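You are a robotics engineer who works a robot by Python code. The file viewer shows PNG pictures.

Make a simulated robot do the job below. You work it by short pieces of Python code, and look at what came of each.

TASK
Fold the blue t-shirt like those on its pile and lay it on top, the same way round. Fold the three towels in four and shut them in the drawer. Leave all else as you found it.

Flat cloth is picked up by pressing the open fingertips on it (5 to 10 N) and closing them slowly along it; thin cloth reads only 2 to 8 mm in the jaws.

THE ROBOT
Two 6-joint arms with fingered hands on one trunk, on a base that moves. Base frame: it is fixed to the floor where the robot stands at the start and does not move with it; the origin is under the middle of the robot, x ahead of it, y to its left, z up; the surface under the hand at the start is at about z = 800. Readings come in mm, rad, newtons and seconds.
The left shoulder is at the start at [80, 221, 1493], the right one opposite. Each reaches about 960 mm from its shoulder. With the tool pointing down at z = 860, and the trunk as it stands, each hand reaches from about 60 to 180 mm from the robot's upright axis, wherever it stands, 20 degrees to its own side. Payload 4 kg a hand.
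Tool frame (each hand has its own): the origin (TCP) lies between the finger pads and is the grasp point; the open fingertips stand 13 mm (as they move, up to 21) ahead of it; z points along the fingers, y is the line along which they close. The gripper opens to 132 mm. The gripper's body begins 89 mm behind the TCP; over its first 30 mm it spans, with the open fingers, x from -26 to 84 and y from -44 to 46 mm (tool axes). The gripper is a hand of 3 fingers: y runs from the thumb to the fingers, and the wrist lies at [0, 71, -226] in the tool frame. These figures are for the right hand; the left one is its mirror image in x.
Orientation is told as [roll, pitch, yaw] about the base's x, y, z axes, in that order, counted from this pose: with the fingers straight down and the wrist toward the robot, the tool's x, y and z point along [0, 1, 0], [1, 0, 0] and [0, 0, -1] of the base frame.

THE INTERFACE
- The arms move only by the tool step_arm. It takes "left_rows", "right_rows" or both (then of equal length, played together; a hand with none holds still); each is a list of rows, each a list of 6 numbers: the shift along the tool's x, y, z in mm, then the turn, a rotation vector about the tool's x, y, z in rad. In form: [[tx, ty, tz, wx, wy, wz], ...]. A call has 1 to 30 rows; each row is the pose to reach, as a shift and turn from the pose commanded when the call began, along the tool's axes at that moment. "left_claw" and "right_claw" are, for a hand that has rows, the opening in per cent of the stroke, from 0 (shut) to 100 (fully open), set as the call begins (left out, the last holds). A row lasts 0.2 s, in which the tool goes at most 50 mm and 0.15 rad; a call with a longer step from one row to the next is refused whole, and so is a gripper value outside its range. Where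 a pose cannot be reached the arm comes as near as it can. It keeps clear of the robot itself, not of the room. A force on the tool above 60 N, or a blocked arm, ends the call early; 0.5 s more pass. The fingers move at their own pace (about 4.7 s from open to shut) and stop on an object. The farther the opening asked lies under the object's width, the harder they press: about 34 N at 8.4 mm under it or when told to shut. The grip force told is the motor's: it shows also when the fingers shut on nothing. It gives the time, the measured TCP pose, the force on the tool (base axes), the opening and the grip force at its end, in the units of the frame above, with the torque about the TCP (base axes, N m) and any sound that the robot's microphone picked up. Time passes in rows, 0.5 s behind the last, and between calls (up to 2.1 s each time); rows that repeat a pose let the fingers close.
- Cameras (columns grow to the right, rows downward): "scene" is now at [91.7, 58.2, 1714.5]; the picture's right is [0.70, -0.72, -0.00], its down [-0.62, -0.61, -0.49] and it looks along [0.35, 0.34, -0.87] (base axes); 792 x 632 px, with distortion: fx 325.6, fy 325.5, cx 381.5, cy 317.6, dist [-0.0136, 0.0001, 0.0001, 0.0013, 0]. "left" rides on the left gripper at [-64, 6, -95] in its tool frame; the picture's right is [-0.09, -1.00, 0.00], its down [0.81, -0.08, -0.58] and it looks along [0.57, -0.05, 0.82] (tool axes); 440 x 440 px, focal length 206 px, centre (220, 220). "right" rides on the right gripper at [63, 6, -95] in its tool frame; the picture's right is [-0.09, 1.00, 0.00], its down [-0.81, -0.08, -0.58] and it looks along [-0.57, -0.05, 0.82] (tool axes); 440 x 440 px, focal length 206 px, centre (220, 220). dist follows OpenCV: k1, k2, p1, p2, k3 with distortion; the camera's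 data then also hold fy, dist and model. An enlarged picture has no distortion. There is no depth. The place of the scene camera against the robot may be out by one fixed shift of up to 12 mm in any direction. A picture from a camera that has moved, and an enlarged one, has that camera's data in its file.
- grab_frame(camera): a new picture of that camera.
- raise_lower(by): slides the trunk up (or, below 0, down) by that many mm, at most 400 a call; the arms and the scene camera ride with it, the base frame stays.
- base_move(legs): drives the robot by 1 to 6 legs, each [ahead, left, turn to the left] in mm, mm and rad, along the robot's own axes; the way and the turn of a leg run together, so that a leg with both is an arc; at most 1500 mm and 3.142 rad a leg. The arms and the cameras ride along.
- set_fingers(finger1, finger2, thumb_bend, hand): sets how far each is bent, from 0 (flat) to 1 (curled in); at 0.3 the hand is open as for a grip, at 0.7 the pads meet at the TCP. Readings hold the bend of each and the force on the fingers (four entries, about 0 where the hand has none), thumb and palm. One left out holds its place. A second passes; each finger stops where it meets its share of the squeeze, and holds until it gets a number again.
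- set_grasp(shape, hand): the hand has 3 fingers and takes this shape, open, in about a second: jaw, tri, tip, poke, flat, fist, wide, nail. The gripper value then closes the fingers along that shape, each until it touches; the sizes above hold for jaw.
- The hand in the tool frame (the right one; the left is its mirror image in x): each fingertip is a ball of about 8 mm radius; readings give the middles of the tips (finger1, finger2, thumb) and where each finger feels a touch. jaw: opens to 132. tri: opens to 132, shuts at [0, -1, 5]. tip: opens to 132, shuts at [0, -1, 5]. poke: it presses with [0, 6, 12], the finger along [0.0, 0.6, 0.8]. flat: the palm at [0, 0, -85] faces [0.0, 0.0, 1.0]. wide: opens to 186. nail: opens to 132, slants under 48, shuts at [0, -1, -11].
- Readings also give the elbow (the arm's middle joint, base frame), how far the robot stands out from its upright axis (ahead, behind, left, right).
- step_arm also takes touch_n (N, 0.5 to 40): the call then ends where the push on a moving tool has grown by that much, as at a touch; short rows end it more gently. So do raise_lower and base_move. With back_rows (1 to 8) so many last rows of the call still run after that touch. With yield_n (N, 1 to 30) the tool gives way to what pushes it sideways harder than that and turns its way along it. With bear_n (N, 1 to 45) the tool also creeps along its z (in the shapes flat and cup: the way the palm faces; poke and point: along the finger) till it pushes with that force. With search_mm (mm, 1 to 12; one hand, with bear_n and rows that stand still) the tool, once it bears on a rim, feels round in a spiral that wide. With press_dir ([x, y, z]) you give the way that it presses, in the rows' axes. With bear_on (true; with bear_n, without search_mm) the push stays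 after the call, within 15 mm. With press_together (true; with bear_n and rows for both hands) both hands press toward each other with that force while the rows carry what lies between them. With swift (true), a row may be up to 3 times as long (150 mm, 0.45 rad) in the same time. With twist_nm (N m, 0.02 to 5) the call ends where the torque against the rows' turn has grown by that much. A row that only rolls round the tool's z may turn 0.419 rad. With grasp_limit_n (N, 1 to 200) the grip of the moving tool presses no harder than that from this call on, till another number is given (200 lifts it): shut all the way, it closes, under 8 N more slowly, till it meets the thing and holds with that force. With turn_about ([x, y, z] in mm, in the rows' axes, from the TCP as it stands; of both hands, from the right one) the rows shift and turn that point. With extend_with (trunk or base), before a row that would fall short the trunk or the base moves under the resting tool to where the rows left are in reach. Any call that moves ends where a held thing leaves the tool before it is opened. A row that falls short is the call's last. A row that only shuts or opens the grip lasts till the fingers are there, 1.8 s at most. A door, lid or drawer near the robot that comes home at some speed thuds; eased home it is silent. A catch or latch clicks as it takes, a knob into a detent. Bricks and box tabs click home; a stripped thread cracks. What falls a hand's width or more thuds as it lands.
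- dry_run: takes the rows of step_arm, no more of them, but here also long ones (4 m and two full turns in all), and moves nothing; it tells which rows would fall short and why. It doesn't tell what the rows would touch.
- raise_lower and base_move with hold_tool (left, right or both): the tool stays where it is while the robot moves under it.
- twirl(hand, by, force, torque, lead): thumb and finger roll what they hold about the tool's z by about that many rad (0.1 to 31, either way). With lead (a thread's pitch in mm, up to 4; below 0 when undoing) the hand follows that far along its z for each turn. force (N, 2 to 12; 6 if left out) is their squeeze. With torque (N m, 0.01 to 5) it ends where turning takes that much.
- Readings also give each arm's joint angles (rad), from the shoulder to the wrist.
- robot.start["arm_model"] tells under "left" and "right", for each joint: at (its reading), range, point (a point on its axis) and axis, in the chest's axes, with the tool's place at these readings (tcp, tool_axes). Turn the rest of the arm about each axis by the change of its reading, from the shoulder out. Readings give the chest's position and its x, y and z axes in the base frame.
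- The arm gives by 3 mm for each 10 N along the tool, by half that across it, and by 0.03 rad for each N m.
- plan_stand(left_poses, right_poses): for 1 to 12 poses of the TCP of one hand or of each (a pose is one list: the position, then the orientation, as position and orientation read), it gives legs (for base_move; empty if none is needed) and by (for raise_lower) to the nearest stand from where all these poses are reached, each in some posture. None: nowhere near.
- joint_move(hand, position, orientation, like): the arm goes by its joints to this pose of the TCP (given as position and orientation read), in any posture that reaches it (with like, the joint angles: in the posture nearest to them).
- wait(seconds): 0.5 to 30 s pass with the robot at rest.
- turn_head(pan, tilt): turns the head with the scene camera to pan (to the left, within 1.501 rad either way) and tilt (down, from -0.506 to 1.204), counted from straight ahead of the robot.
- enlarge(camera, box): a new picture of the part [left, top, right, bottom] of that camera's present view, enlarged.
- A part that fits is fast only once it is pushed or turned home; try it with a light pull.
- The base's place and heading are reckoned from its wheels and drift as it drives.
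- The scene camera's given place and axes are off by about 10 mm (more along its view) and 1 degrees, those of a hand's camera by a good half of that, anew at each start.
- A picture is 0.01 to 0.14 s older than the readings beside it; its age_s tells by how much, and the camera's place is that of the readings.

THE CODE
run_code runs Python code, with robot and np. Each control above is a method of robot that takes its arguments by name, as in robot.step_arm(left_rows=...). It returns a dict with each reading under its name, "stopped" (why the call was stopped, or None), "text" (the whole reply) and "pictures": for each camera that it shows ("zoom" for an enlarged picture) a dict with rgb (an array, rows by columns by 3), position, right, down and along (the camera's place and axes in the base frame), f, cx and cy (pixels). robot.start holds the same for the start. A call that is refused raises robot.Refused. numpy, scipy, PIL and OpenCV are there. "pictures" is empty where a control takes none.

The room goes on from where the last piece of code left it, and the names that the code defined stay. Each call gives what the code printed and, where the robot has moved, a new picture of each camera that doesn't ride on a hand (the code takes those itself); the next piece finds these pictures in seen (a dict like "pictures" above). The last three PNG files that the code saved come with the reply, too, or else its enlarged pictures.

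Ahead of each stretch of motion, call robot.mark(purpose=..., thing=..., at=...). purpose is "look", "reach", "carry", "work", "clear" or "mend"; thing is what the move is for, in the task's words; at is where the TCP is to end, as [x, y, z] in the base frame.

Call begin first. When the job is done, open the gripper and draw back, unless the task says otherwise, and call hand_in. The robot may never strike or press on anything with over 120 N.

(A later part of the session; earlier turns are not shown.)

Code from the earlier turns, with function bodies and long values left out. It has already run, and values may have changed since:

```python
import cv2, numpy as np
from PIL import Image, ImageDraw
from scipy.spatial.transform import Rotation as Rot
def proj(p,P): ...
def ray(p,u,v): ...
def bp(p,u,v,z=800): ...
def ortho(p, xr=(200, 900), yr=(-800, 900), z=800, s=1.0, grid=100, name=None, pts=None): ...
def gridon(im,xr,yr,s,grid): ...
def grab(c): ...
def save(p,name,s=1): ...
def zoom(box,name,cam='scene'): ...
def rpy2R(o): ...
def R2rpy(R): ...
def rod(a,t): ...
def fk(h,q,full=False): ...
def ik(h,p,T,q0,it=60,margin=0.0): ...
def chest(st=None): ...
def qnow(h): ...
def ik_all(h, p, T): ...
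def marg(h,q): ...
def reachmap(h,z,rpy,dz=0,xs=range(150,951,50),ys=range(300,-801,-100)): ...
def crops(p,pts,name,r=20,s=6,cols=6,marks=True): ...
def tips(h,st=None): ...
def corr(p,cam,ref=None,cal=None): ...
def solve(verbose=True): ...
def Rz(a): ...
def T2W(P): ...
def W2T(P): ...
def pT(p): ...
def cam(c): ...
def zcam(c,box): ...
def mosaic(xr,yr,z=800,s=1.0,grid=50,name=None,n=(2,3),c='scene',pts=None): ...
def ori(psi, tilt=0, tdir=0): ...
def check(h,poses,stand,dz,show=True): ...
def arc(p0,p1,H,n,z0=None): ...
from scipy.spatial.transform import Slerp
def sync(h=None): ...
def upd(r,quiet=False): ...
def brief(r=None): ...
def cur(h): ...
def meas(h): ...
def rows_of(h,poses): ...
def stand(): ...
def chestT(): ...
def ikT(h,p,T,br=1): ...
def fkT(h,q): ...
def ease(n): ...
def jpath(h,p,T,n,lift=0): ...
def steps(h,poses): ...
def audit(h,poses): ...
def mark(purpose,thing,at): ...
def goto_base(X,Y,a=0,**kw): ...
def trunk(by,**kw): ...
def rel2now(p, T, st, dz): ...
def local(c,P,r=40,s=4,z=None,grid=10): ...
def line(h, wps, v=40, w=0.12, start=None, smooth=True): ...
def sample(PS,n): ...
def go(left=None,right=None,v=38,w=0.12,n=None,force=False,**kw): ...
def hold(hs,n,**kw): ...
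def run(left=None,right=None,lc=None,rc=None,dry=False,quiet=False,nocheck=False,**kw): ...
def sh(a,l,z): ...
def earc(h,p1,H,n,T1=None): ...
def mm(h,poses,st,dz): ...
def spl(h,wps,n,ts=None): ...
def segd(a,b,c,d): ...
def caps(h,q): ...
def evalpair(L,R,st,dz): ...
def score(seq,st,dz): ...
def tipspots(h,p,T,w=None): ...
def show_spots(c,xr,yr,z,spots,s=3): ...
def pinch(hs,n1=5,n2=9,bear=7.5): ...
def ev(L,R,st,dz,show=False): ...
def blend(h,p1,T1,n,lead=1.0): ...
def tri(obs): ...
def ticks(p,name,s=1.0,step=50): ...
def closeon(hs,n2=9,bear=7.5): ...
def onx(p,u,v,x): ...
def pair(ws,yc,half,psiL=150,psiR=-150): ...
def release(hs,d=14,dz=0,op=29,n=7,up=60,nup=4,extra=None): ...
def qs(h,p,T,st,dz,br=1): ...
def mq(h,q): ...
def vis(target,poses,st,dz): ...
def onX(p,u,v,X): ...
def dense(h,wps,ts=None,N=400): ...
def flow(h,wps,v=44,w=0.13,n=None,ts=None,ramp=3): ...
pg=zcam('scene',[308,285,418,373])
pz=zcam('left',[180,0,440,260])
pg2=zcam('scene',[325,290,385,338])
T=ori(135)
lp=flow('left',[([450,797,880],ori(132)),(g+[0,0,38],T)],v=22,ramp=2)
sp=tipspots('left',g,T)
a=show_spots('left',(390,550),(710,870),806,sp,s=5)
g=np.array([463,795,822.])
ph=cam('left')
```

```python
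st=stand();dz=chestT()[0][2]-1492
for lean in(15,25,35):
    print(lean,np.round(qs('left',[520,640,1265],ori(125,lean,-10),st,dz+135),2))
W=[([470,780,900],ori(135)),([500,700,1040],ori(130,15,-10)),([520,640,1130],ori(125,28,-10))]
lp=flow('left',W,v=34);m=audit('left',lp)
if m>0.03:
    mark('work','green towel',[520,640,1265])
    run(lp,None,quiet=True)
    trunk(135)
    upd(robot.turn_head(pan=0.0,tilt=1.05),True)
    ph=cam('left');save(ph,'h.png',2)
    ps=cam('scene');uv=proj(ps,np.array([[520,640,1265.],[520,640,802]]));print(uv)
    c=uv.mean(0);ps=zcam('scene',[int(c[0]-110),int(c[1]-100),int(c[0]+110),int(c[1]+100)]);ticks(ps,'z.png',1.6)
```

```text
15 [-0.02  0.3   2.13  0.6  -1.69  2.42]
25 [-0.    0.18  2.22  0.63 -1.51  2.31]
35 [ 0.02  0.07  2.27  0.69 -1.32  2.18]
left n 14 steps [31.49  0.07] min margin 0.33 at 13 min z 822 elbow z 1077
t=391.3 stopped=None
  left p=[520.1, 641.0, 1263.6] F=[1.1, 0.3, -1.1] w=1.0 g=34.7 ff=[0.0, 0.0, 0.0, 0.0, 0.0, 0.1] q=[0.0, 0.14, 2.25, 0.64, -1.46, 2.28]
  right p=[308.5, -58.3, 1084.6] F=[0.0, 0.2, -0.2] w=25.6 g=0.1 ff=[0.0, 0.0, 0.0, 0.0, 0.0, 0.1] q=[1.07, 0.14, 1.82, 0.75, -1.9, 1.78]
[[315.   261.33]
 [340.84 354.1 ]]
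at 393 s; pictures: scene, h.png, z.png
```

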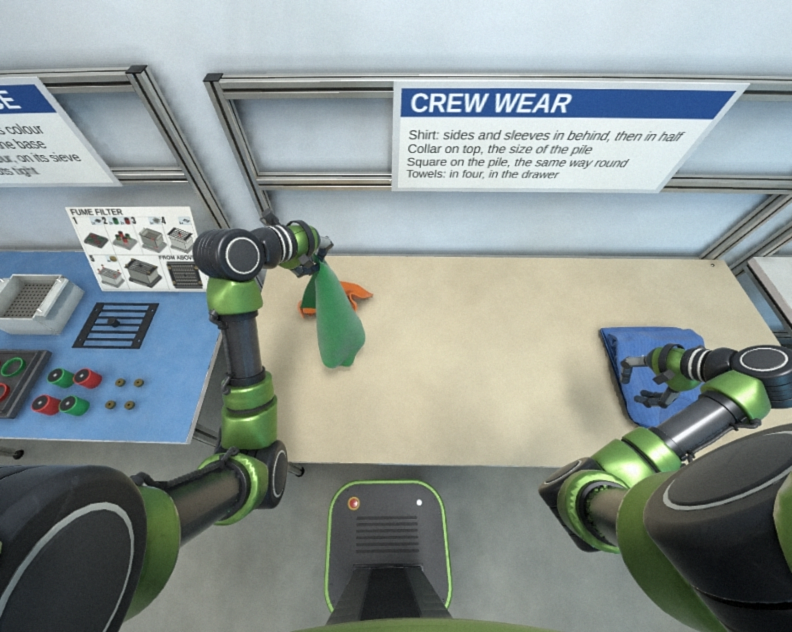

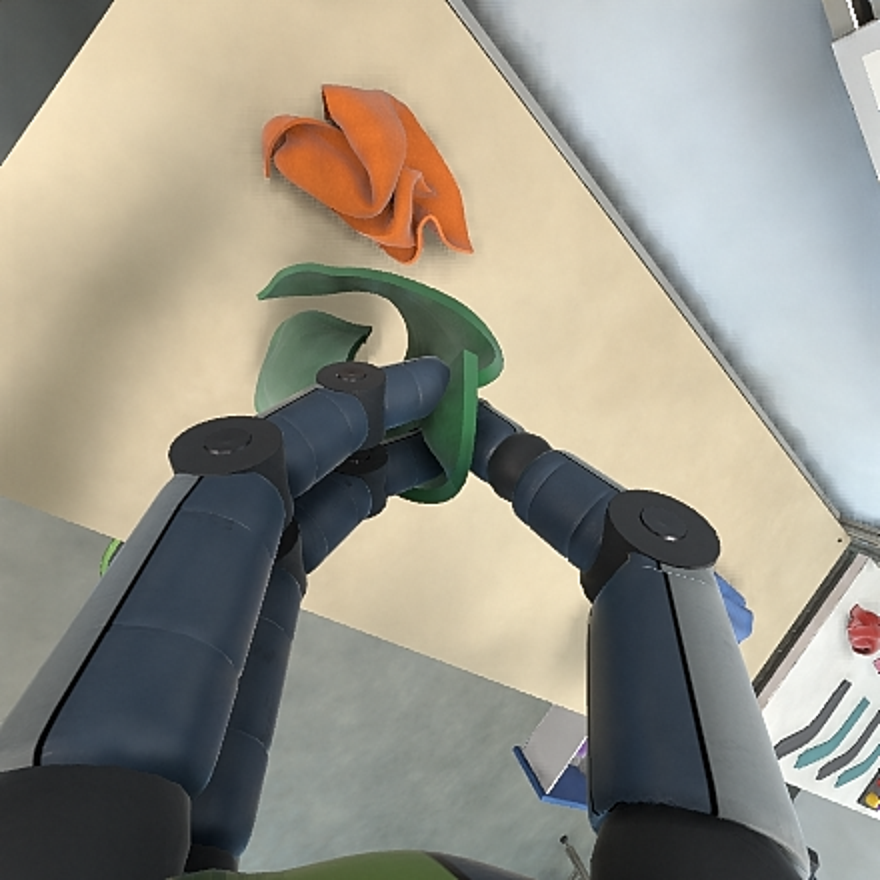

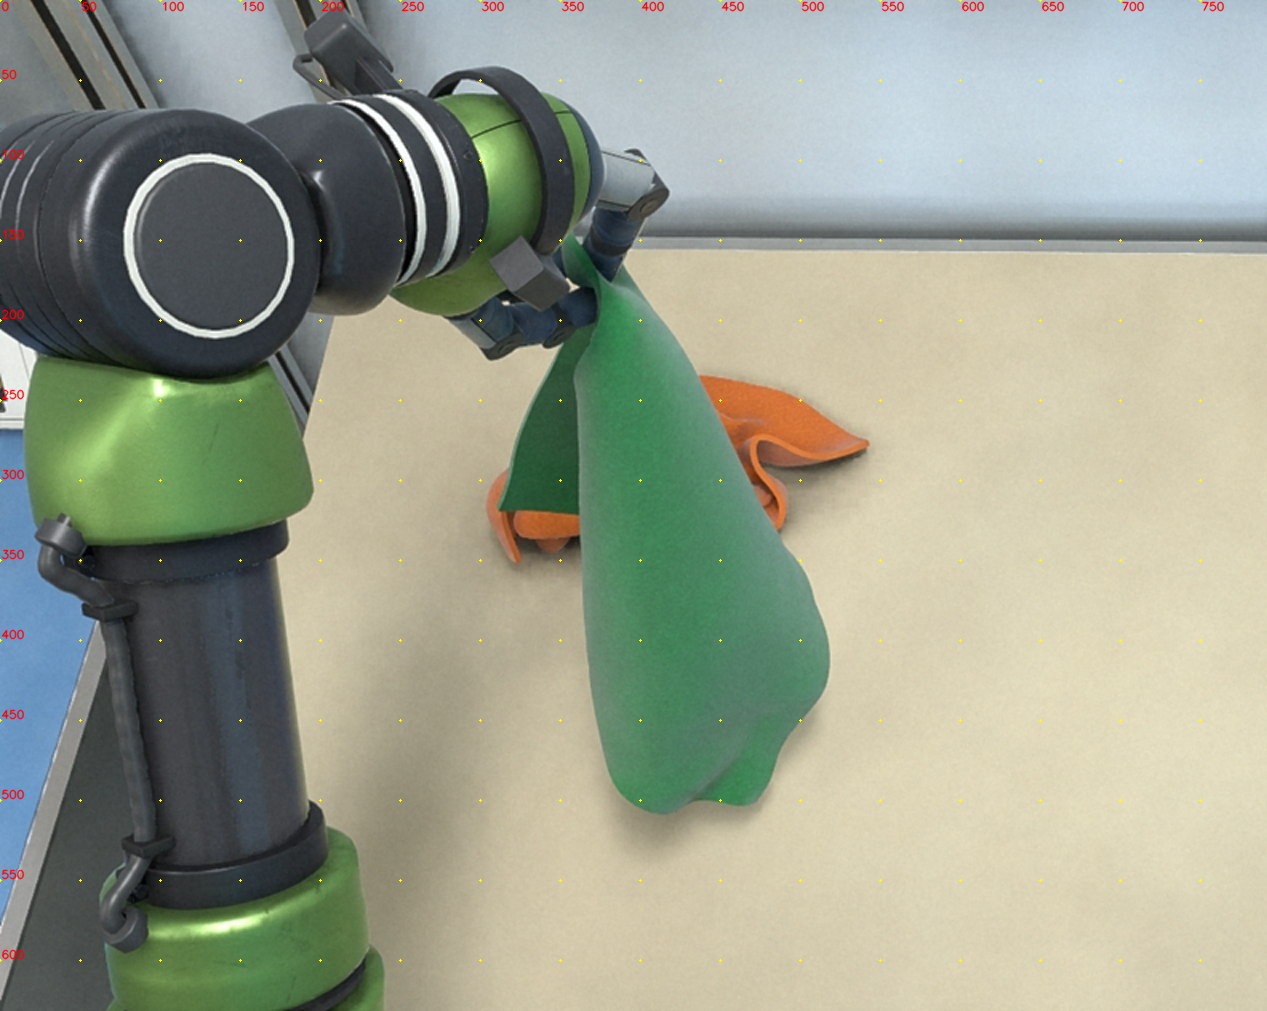

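```python
ps=zcam('scene',[270,230,400,380]);ticks(ps,'z.png',1.6)
pl=zcam('left',[100,110,280,290]);ticks(pl,'h.png',2)
pr=cam('right');save(pr,'r.png',2)
```

```text
at 397 s; pictures: z.png, h.png, r.png
```

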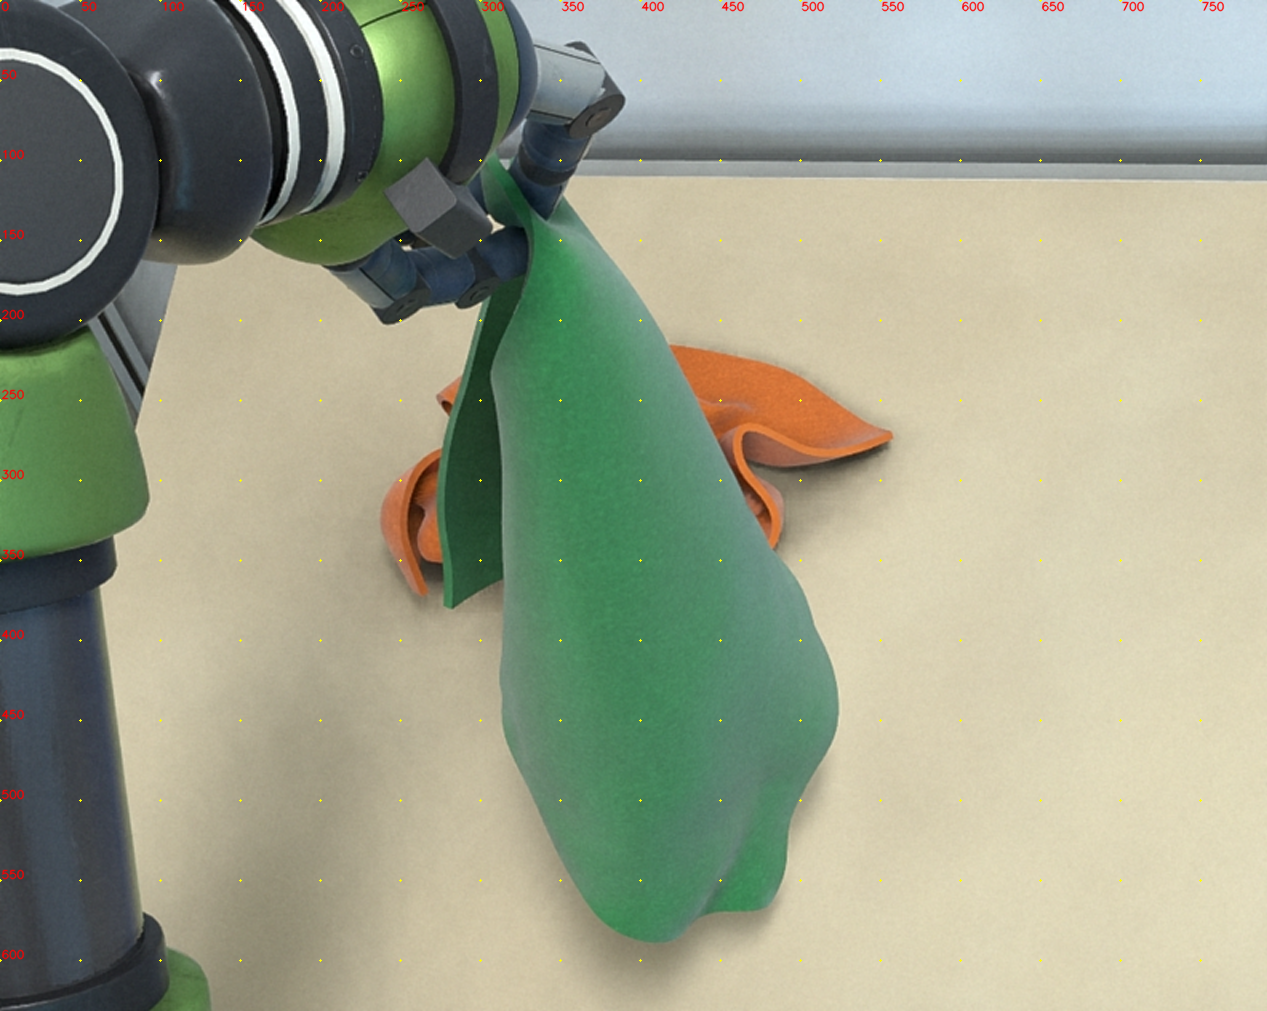

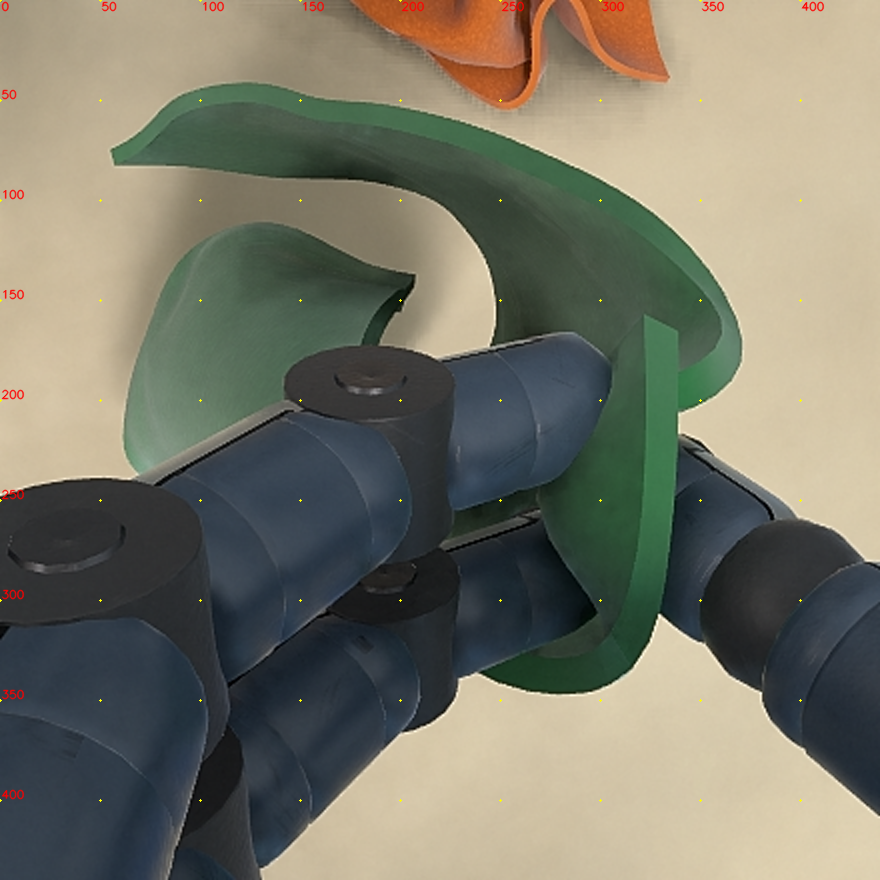

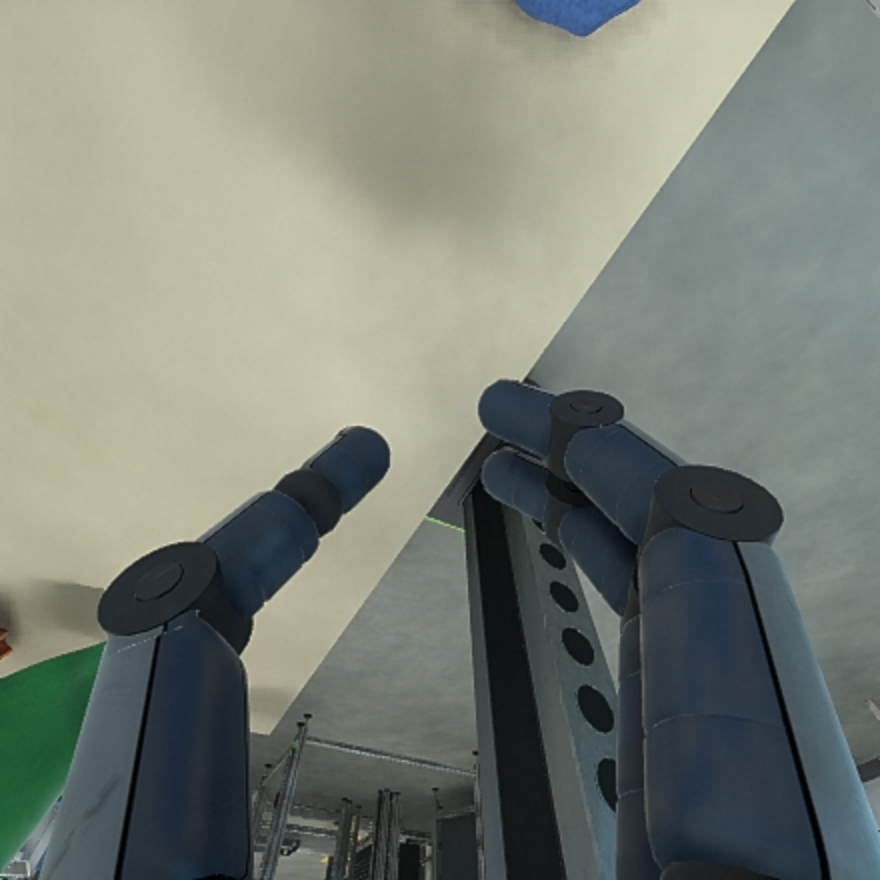

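```python
E=tri([(ps,(280,378)),(pl,(57,79))]);print(E,np.linalg.norm(E[0]-meas('left')[0]))
for z in(1050,1000,950,900,850,810):
    print(z,'inner corner',np.round(bp(pl,207,140,z)[:2]),'low edge',[np.round(bp(pl,u,v,z)[:2]).tolist() for u,v in[(150,89),(215,100),(248,150)]],'near flap',[np.round(bp(pl,u,v,z)[:2]).tolist() for u,v in[(130,112),(63,220)]],'| scene',[np.round(bp(ps,u,v,z)[:2]).tolist() for u,v in[(405,588),(523,440),(478,567),(314,450)]])
```

```text
(array([ 530.6 ,  715.15, 1004.86]), [3.6, 3.6]) 269.9593896763411
1050 inner corner [550. 631.] low edge [[554.0, 674.0], [572.0, 640.0], [561.0, 606.0]] near flap [[537.0, 676.0], [463.0, 674.0]] | scene [[364.0, 608.0], [462.0, 544.0], [378.0, 567.0], [454.0, 671.0]]
1000 inner corner [555. 621.] low edge [[559.0, 671.0], [581.0, 632.0], [567.0, 593.0]] near flap [[539.0, 673.0], [454.0, 671.0]] | scene [[385.0, 616.0], [489.0, 548.0], [399.0, 572.0], [480.0, 684.0]]
950 inner corner [559. 612.] low edge [[565.0, 668.0], [589.0, 624.0], [573.0, 579.0]] near flap [[542.0, 671.0], [445.0, 668.0]] | scene [[405.0, 624.0], [515.0, 551.0], [420.0, 577.0], [506.0, 696.0]]
900 inner corner [564. 602.] low edge [[570.0, 665.0], [597.0, 616.0], [579.0, 566.0]] near flap [[544.0, 668.0], [436.0, 665.0]] | scene [[425.0, 632.0], [542.0, 555.0], [441.0, 583.0], [533.0, 708.0]]
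850 inner corner [569. 593.] low edge [[575.0, 663.0], [605.0, 608.0], [586.0, 552.0]] near flap [[547.0, 666.0], [427.0, 662.0]] | scene [[446.0, 640.0], [569.0, 559.0], [463.0, 588.0], [559.0, 721.0]]
810 inner corner [572. 585.] low edge [[580.0, 660.0], [612.0, 601.0], [591.0, 542.0]] near flap [[549.0, 664.0], [420.0, 660.0]] | scene [[462.0, 647.0], [591.0, 562.0], [480.0, 592.0], [580.0, 731.0]]
at 397 s; pictures: none, as the robot has not moved
```

```python
S2=(0,370,0);dz=chestT()[0][2]-1492;print(dz)
u=np.array([-0.5,-0.866,0])
def dragpath(p0,T0,T1,total=455,z1=838):
    out=[]
    for s,zz in[(0,1262),(45,1232),(120,1170),(230,1068),(340,955),(420,868),(total,z1)]:
        k=s/total;T=Slerp([0,1],Rot.from_matrix([T0,T1]))(k).as_matrix()
        out.append((np.array([p0[0],p0[1],zz])+u*s,T))
    return out
for T0,T1 in[(ori(55,28,-80),ori(55,25,-70)),(ori(60,30,-60),ori(55,25,-70))]:
    check('left',dragpath([600,510],T0,T1),S2,dz);print()
```

```text
89.70000000000005
left [ 600.  510. 1262.] [ 0.14  0.59  1.52  1.35 -2.22  1.53] m -0.22 elbow [ 314.  623. 1293.] wrist [ 623.  667. 1438.]
left [ 578.  471. 1232.] [ 0.07  0.49  1.61  1.3  -2.16  1.52] m -0.15 elbow [ 285.  604. 1270.] wrist [ 599.  627. 1409.]
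left [ 540.  406. 1170.] [-0.06  0.33  1.67  1.19 -2.02  1.44] m -0.01 elbow [ 234.  580. 1240.] wrist [ 559.  560. 1349.]
left [ 485.  311. 1068.] [-0.29  0.17  1.6   1.06 -1.72  1.31] m 0.29 elbow [ 173.  560. 1219.] wrist [ 501.  462. 1249.]
left [430. 216. 955.] [-0.55  0.15  1.29  1.04 -1.33  1.16] m 0.68 elbow [ 157.  539. 1218.] wrist [ 443.  364. 1139.]
left [390. 146. 868.] [-0.74  0.3   0.82  1.17 -1.01  0.94] m 0.79 elbow [ 185.  490. 1235.] wrist [ 401.  293. 1054.]
left [372. 116. 838.] [-0.82  0.46  0.46  1.33 -0.87  0.73] m 0.42 elbow [ 213.  443. 1263.] wrist [ 382.  262. 1024.]

left [ 600.  510. 1262.] [ 0.15  0.49  1.7   1.28 -2.12  1.5 ] m -0.11 elbow [ 285.  620. 1271.] wrist [ 581.  665. 1440.]
left [ 578.  471. 1232.] [ 0.08  0.4   1.76  1.23 -2.06  1.49] m -0.05 elbow [ 257.  602. 1252.] wrist [ 562.  625. 1411.]
left [ 540.  406. 1170.] [-0.07  0.25  1.78  1.13 -1.92  1.42] m 0.08 elbow [ 207.  580. 1229.] wrist [ 529.  559. 1350.]
left [ 485.  311. 1068.] [-0.31  0.12  1.67  1.02 -1.64  1.31] m 0.37 elbow [ 154.  564. 1215.] wrist [ 481.  462. 1251.]
left [430. 216. 955.] [-0.56  0.13  1.33  1.02 -1.28  1.17] m 0.73 elbow [ 149.  543. 1215.] wrist [ 432.  364. 1140.]
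left [390. 146. 868.] [-0.75  0.29  0.84  1.16 -0.99  0.95] m 0.80 elbow [ 182.  492. 1234.] wrist [ 398.  293. 1054.]
left [372. 116. 838.] [-0.82  0.46  0.46  1.33 -0.87  0.73] m 0.42 elbow [ 213.  443. 1263.] wrist [ 382.  262. 1024.]
at 397 s; pictures: none, as the robot has not moved
```

```python
u=np.array([np.cos(np.radians(-105)),np.sin(np.radians(-105)),0])
for S2,p0,T0,T1 in[((0,400,0),[540,530],ori(72,33,-45),ori(65,25,-65)),((0,400,-0.15),[540,530],ori(72,33,-45),ori(65,25,-65)),((0,430,-0.15),[550,540],ori(74,35,-42),ori(65,30,-60))]:
    check('left',dragpath(p0,T0,T1),S2,dz);print()
```

```text
left [ 540.  530. 1262.] [ 0.15  0.25  2.06  1.23 -1.96  1.64] m 0.05 elbow [ 205.  639. 1229.] wrist [ 479.  681. 1434.]
left [ 528.  487. 1232.] [ 0.05  0.18  2.06  1.16 -1.88  1.61] m 0.13 elbow [ 182.  624. 1221.] wrist [ 472.  637. 1405.]
left [ 509.  414. 1170.] [-0.14  0.09  1.99  1.05 -1.7   1.55] m 0.31 elbow [ 147.  609. 1213.] wrist [ 461.  565. 1346.]
left [ 480.  308. 1068.] [-0.41  0.06  1.73  0.97 -1.38  1.46] m 0.62 elbow [ 132.  595. 1211.] wrist [ 446.  459. 1247.]
left [452. 202. 955.] [-0.65  0.2   1.23  1.03 -1.04  1.29] m 0.96 elbow [ 164.  553. 1222.] wrist [ 430.  352. 1137.]
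left [431. 124. 868.] out of reach
left [422.  91. 838.] out of reach

left [ 540.  530. 1262.] [ 0.35  0.19  2.16  1.27 -2.    1.66] m 0.00 elbow [ 213.  626. 1221.] wrist [ 479.  681. 1434.]
left [ 528.  487. 1232.] [ 0.24  0.11  2.16  1.19 -1.92  1.62] m 0.09 elbow [ 187.  612. 1214.] wrist [ 472.  637. 1406.]
left [ 509.  414. 1170.] [ 0.04  0.01  2.09  1.06 -1.73  1.55] m 0.28 elbow [ 148.  601. 1208.] wrist [ 461.  565. 1346.]
left [ 480.  308. 1068.] [-0.26 -0.03  1.83  0.97 -1.39  1.47] m 0.62 elbow [ 132.  595. 1207.] wrist [ 446.  458. 1247.]
left [452. 202. 955.] [-0.52  0.1   1.36  1.01 -1.04  1.33] m 0.97 elbow [ 167.  559. 1213.] wrist [ 430.  352. 1137.]
left [431. 124. 868.] [-0.67  0.37  0.71  1.27 -0.79  0.99] m 0.67 elbow [ 225.  480. 1247.] wrist [ 419.  274. 1052.]
left [422.  91. 838.] out of reach

left [ 550.  540. 1262.] [ 0.3   0.17  2.16  1.22 -1.92  1.65] m 0.09 elbow [ 208.  650. 1219.] wrist [ 477.  691. 1429.]
left [ 538.  497. 1232.] [ 0.19  0.1   2.16  1.15 -1.83  1.61] m 0.18 elbow [ 182.  638. 1213.] wrist [ 471.  649. 1400.]
left [ 519.  424. 1170.] [-0.01 -0.    2.07  1.04 -1.63  1.53] m 0.38 elbow [ 146.  629. 1208.] wrist [ 459.  578. 1340.]
left [ 490.  318. 1068.] [-0.3  -0.03  1.8   0.97 -1.29  1.43] m 0.72 elbow [ 134.  623. 1207.] wrist [ 443.  474. 1240.]
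left [462. 212. 955.] [-0.55  0.12  1.31  1.06 -0.94  1.25] m 1.06 elbow [ 171.  583. 1214.] wrist [ 426.  370. 1128.]
left [441. 134. 868.] [-0.69  0.43  0.57  1.44 -0.71  0.76] m 0.54 elbow [ 235.  493. 1258.] wrist [ 414.  293. 1042.]
left [432. 101. 838.] out of reach
at 397 s; pictures: none, as the robot has not moved
```

```python
S2=(0,370,-0.1);P0=np.array([555,520,1266.]);T0=ori(74,36,-42)
check('left',[(P0,T0),([452,135,965],ori(66,33,-58))],S2,dz)
l=rel2now(P0,T0,S2,0);print(l[0])
lp=flow('left',[l],w=0.075,ramp=4);m=audit('left',lp)
if m>0.03:
    mark('work','green towel',l[0])
    run(lp,None,quiet=True)
    mark('work','green towel',P0)
    goto_base(*S2)
    pl=zcam('left',[60,80,320,340]);ticks(pl,'h.png',2)
    ps=cam('scene');uv=proj(ps,np.array([P0,[P0[0],P0[1],802]]));c=uv.mean(0)
    ps=zcam('scene',[int(c[0]-90),int(c[1]-85),int(c[0]+90),int(c[1]+85)]);ticks(ps,'z.png',1.6)
```

```text
left [ 555.  520. 1266.] [ 0.34  0.22  2.1   1.28 -1.96  1.6 ] m 0.05 elbow [ 212.  608. 1225.] wrist [ 480.  673. 1430.]
left [452 135 965] [-0.62  0.15  1.28  1.1  -0.94  1.21] m 1.07 elbow [ 168.  519. 1217.] wrist [ 420.  300. 1132.]
[ 487.13  702.46 1266.  ]
left n 14 steps [6.65 0.07] min margin 0.05 at 13 min z 1264 elbow z 1217
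t=402.3 stopped=None
  left p=[555.7, 522.7, 1266.9] F=[1.4, 0.6, -0.6] w=1.0 g=33.9 ff=[0.0, 0.0, 0.0, 0.0, 0.0, 0.1] q=[0.34, 0.21, 2.12, 1.28, -1.96, 1.61]
  right p=[284.9, -210.9, 1086.7] F=[0.5, 0.1, 0.7] w=25.6 g=0.1 ff=[0.1, 0.0, 0.0, 0.0, 0.0, 0.1] q=[1.07, 0.14, 1.82, 0.75, -1.9, 1.79]
  stand [  1.09 372.45  -0.1 ]
at 403 s; pictures: scene, h.png, z.png
```

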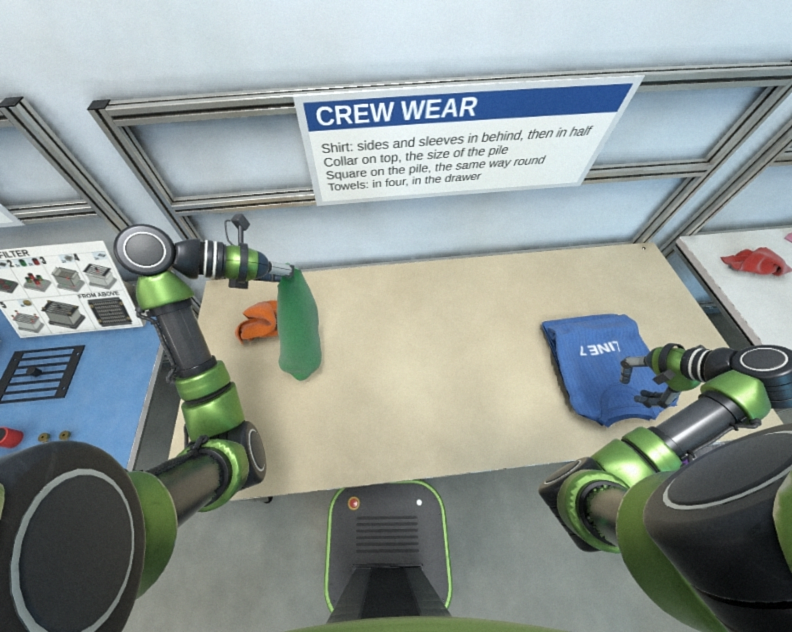

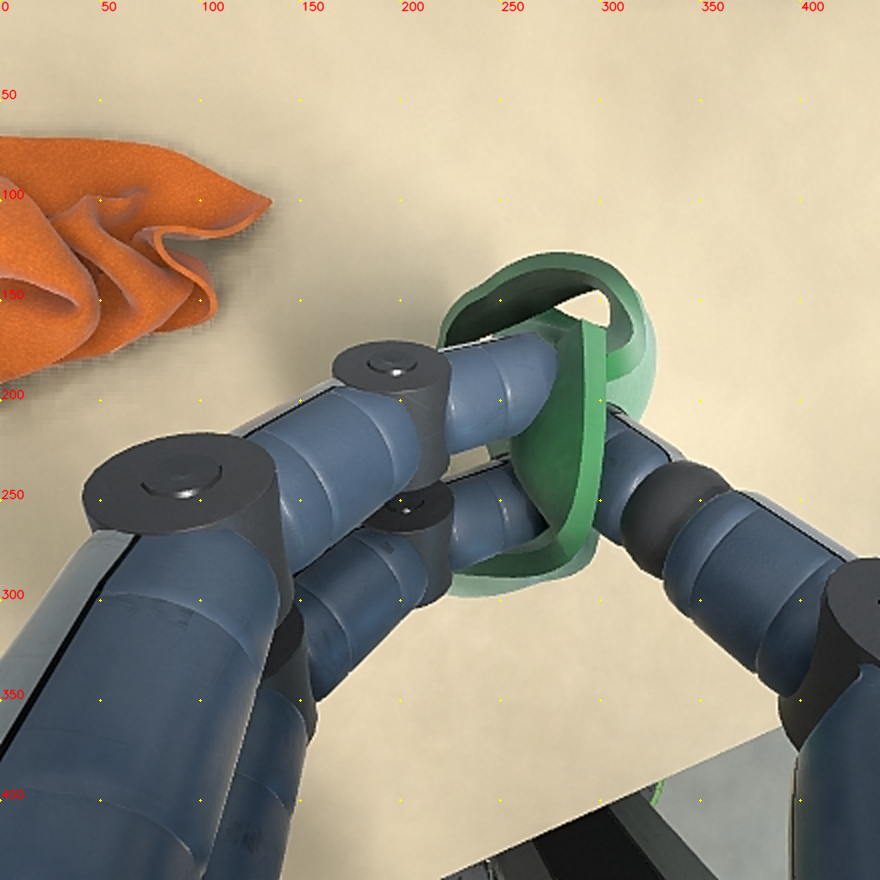

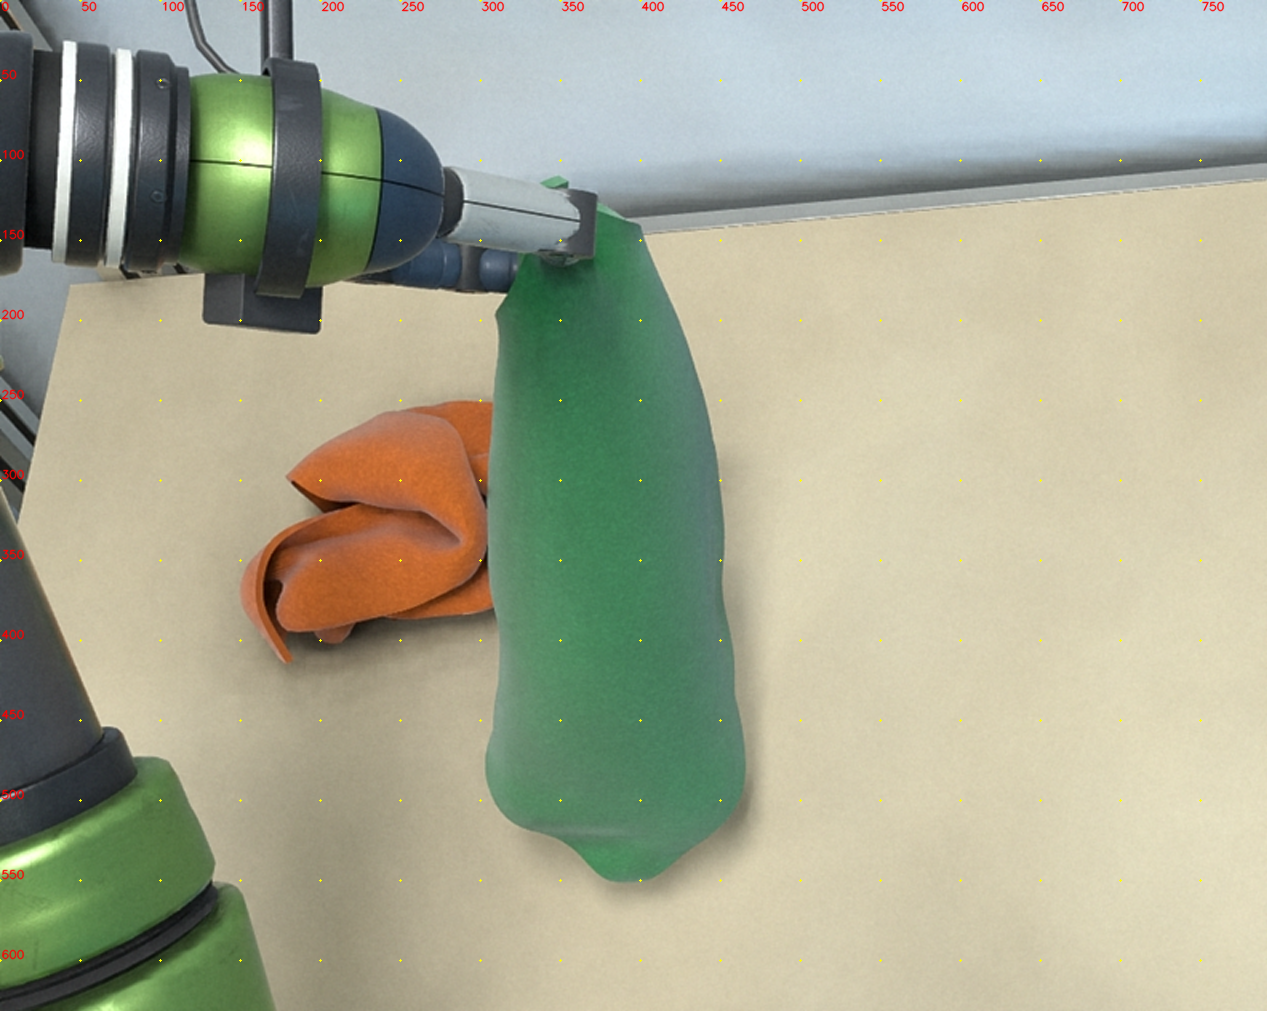

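```python
pl=zcam('left',[110,110,290,290]);ticks(pl,'h.png',2)
ps=zcam('scene',[int(c[0]-90),int(c[1]-85),int(c[0]+90),int(c[1]+85)]);ticks(ps,'z.png',1.3)
o=ortho(cam('left'),(400,700),(380,680),980,3,0);Image.fromarray(gridon(o,(400,700),(380,680),3,50)).save('o.png')
```

```text
at 406 s; pictures: h.png, z.png, o.png
```

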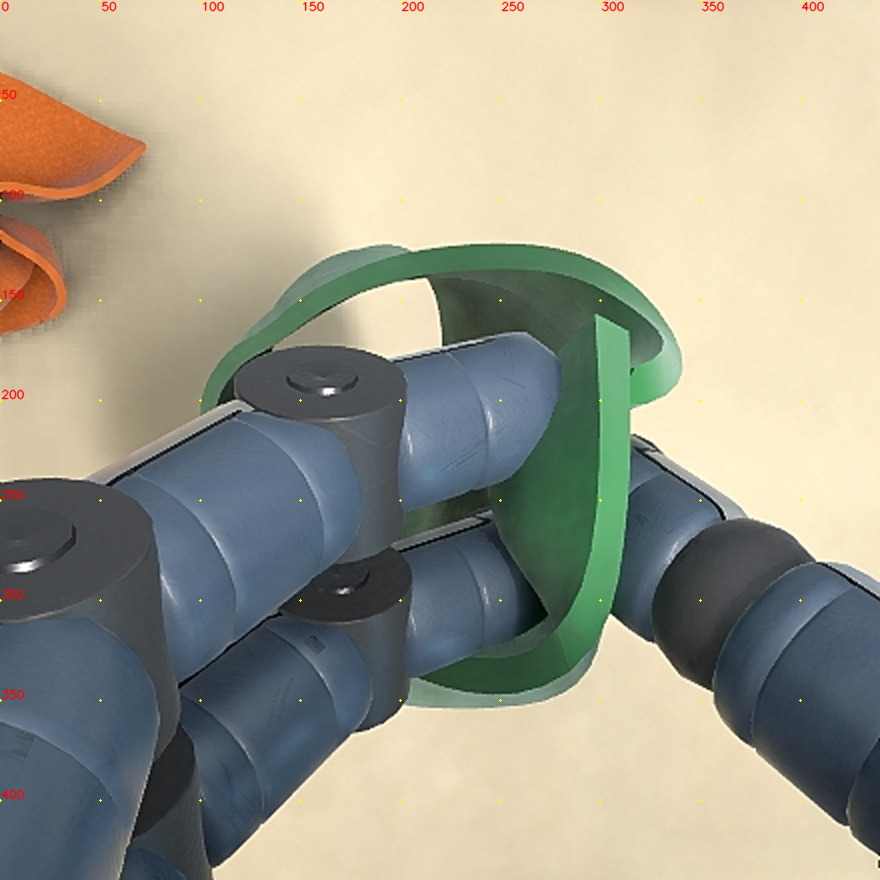

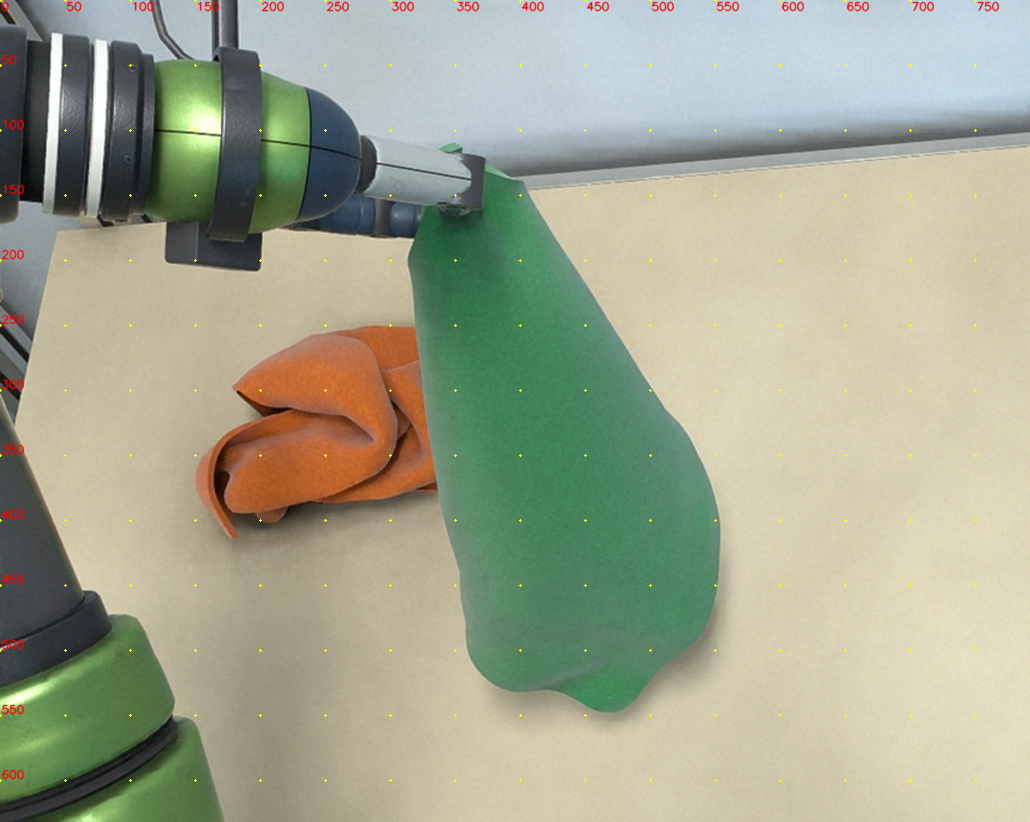

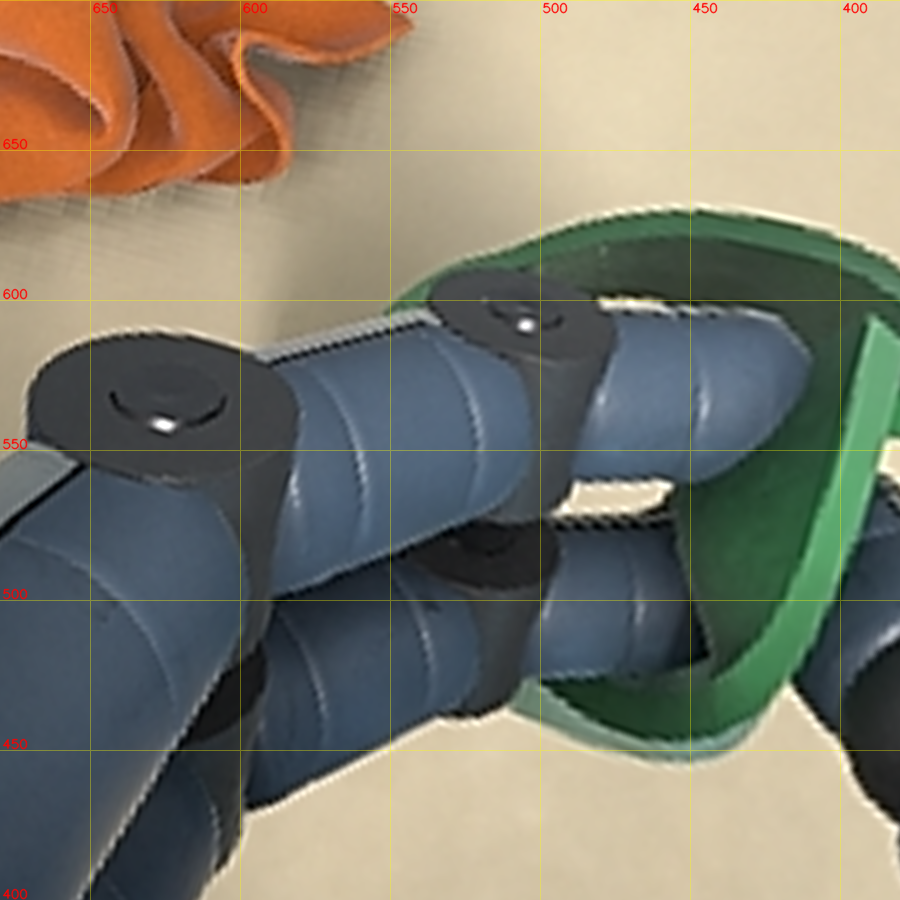

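```python
W=[([553,478,1236],ori(72,34,-45)),([550,405,1172],ori(62,24,-55)),([540,305,1080],ori(52,12,-70))]
lp=flow('left',W,v=22,w=0.07);m=audit('left',lp)
if m>0.02:
    mark('work','green towel',W[-1][0])
    run(lp,None)
    ph=cam('left');save(ph,'h.png',2)
    ps=cam('scene');uv=proj(ps,np.array([W[-1][0],[540,560,802]]));c=uv.mean(0)
    ps=zcam('scene',[int(c[0]-110),int(c[1]-90),int(c[0]+110),int(c[1]+90)]);ticks(ps,'z.png',1.5)
```

```text
left n 16 steps [21.32  0.05] min margin 0.05 at 0 min z 1080 elbow z 1220
t=410.0 stopped=None
  left p=[540.4, 302.7, 1079.7] F=[0.2, 0.2, 0.0] w=1.0 g=34.5 ff=[0.0, 0.0, 0.0, 0.0, 0.0, 0.0] q=[-0.27, 0.34, 1.5, 0.86, -1.83, 1.45]
  right p=[285.7, -213.3, 1085.3] F=[0.1, 0.2, 0.3] w=25.6 g=0.0 ff=[0.1, 0.1, 0.0, 0.0, 0.0, 0.0] q=[1.07, 0.14, 1.82, 0.75, -1.9, 1.79]
  TEXT: left joints allow a turn about the tool's z of: [0.175, -1.571]
at 410 s; pictures: scene, h.png, z.png
```

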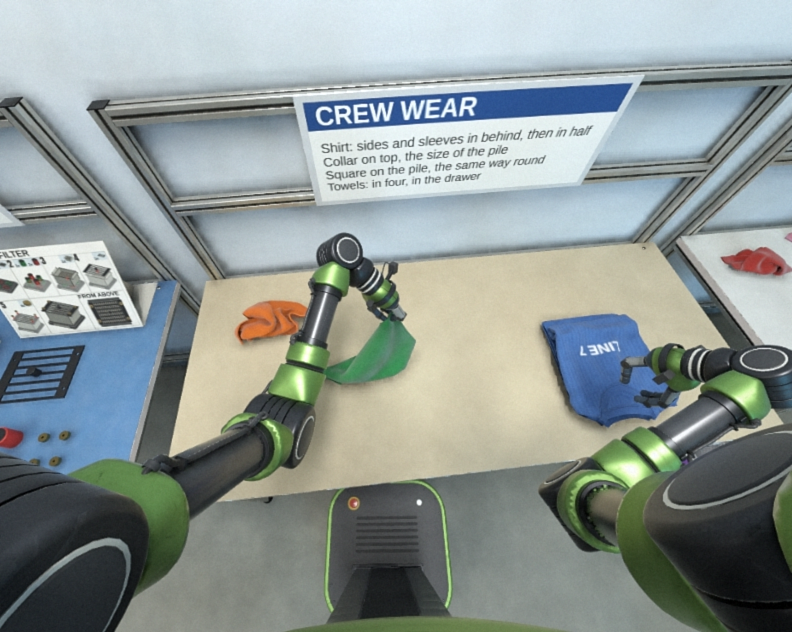

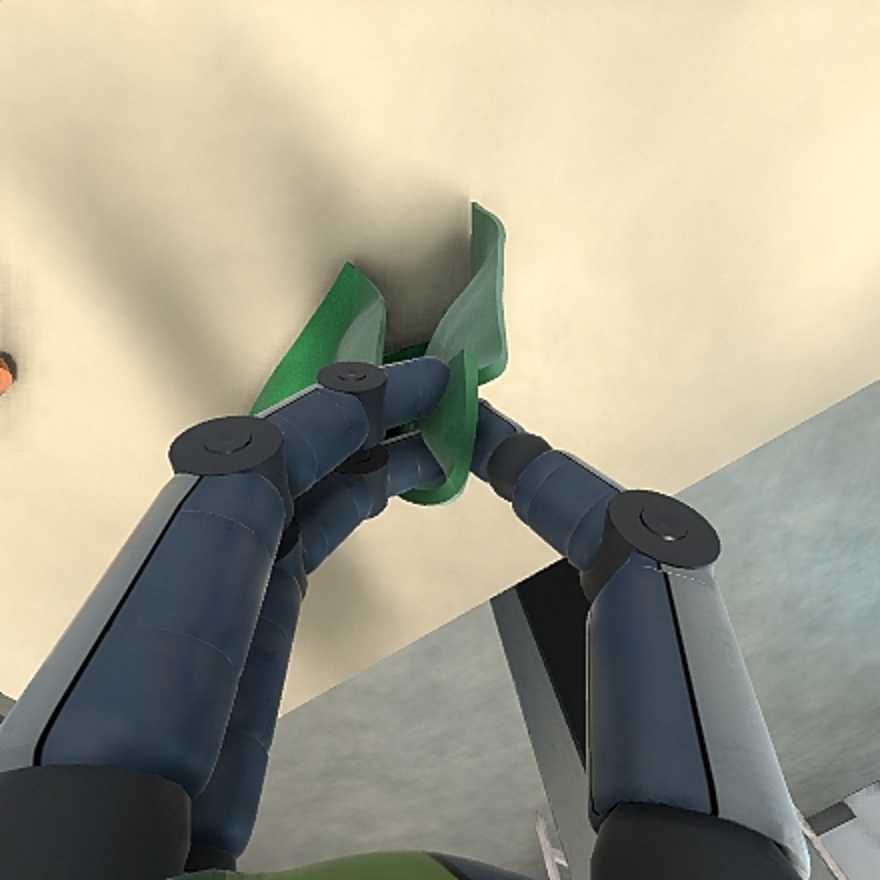

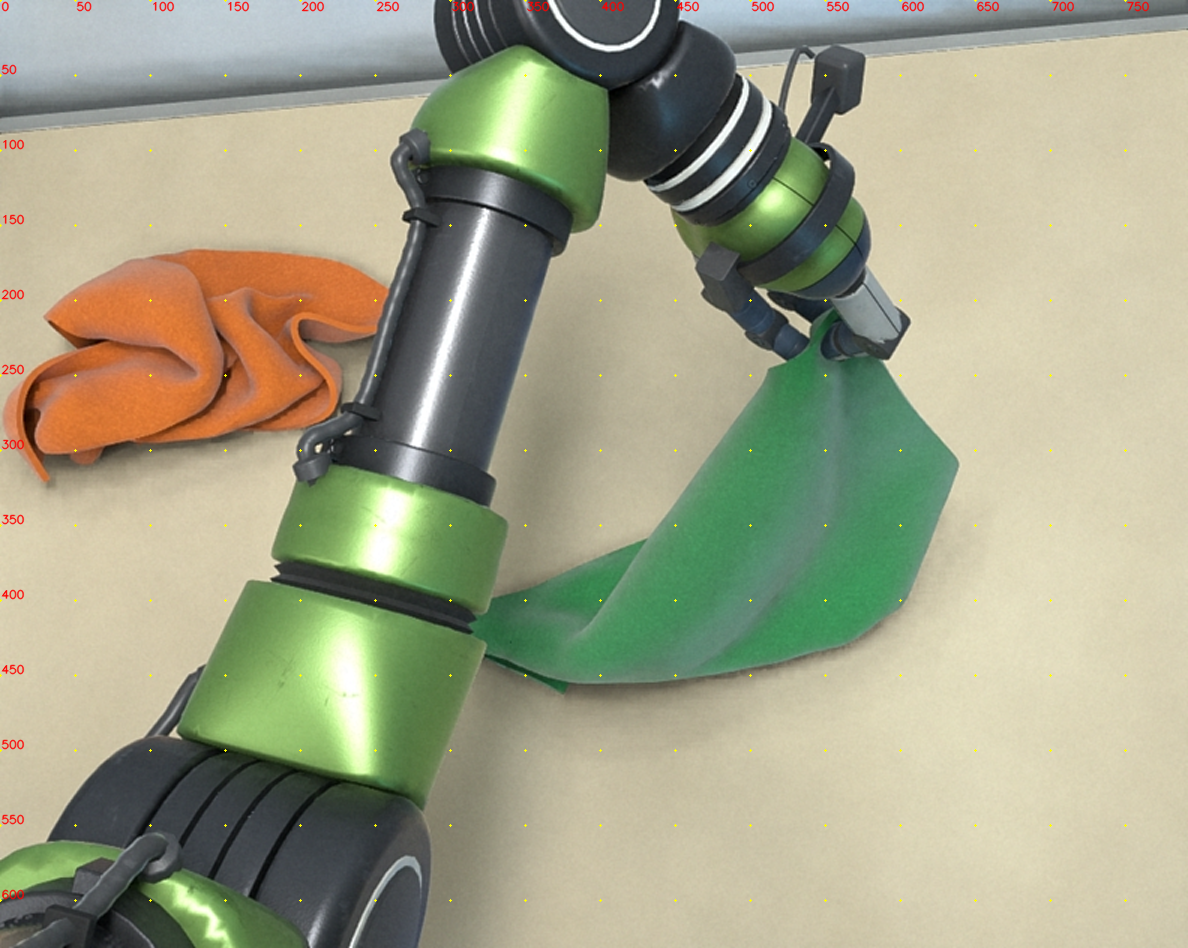

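```python
pl=zcam('left',[110,80,290,260]);ticks(pl,'h.png',2)
ph=cam('left')
print('e2 corner',tri([(ps,(639,309)),(ph,(237,101))]),tri([(ps,(639,309)),(ph,(252,115))]))
for z in(804,830):print(z,'e1 corner',bp(ph,173.5,131,z),'edge',bp(ph,127,208,z),'e2',bp(ph,237,101,z))
print('B?',bp(ps,376,461,804),'top tip',bp(ps,315,418,810),'fold',bp(ps,450,452,810),bp(ps,560,432,815),'e1 edge',bp(ps,430,360,806),bp(ps,325,402,806))
mosaic((380,760),(200,660),s=2,z=805,name='m.png',n=(2,2));
```

```text
e2 corner (array([572.92, 212.67, 855.66]), [6.1, 6.1]) (array([551.25, 216.87, 900.24]), [3.1, 3.1])
804 e1 corner [591.17 320.88 804.  ] edge [534.3  476.65 804.  ] e2 [570.14 208.05 804.  ]
830 e1 corner [590.9  318.63 830.  ] edge [537.91 463.74 830.  ] e2 [571.31 213.51 830.  ]
B? [475.54 458.21 804.  ] top tip [520.6  511.25 810.  ] fold [474.17 391.09 810.  ] [479.79 290.88 815.  ] e1 edge [568.18 402.85 806.  ] [536.99 502.39 806.  ]
at 412 s; pictures: h.png, m.png
```

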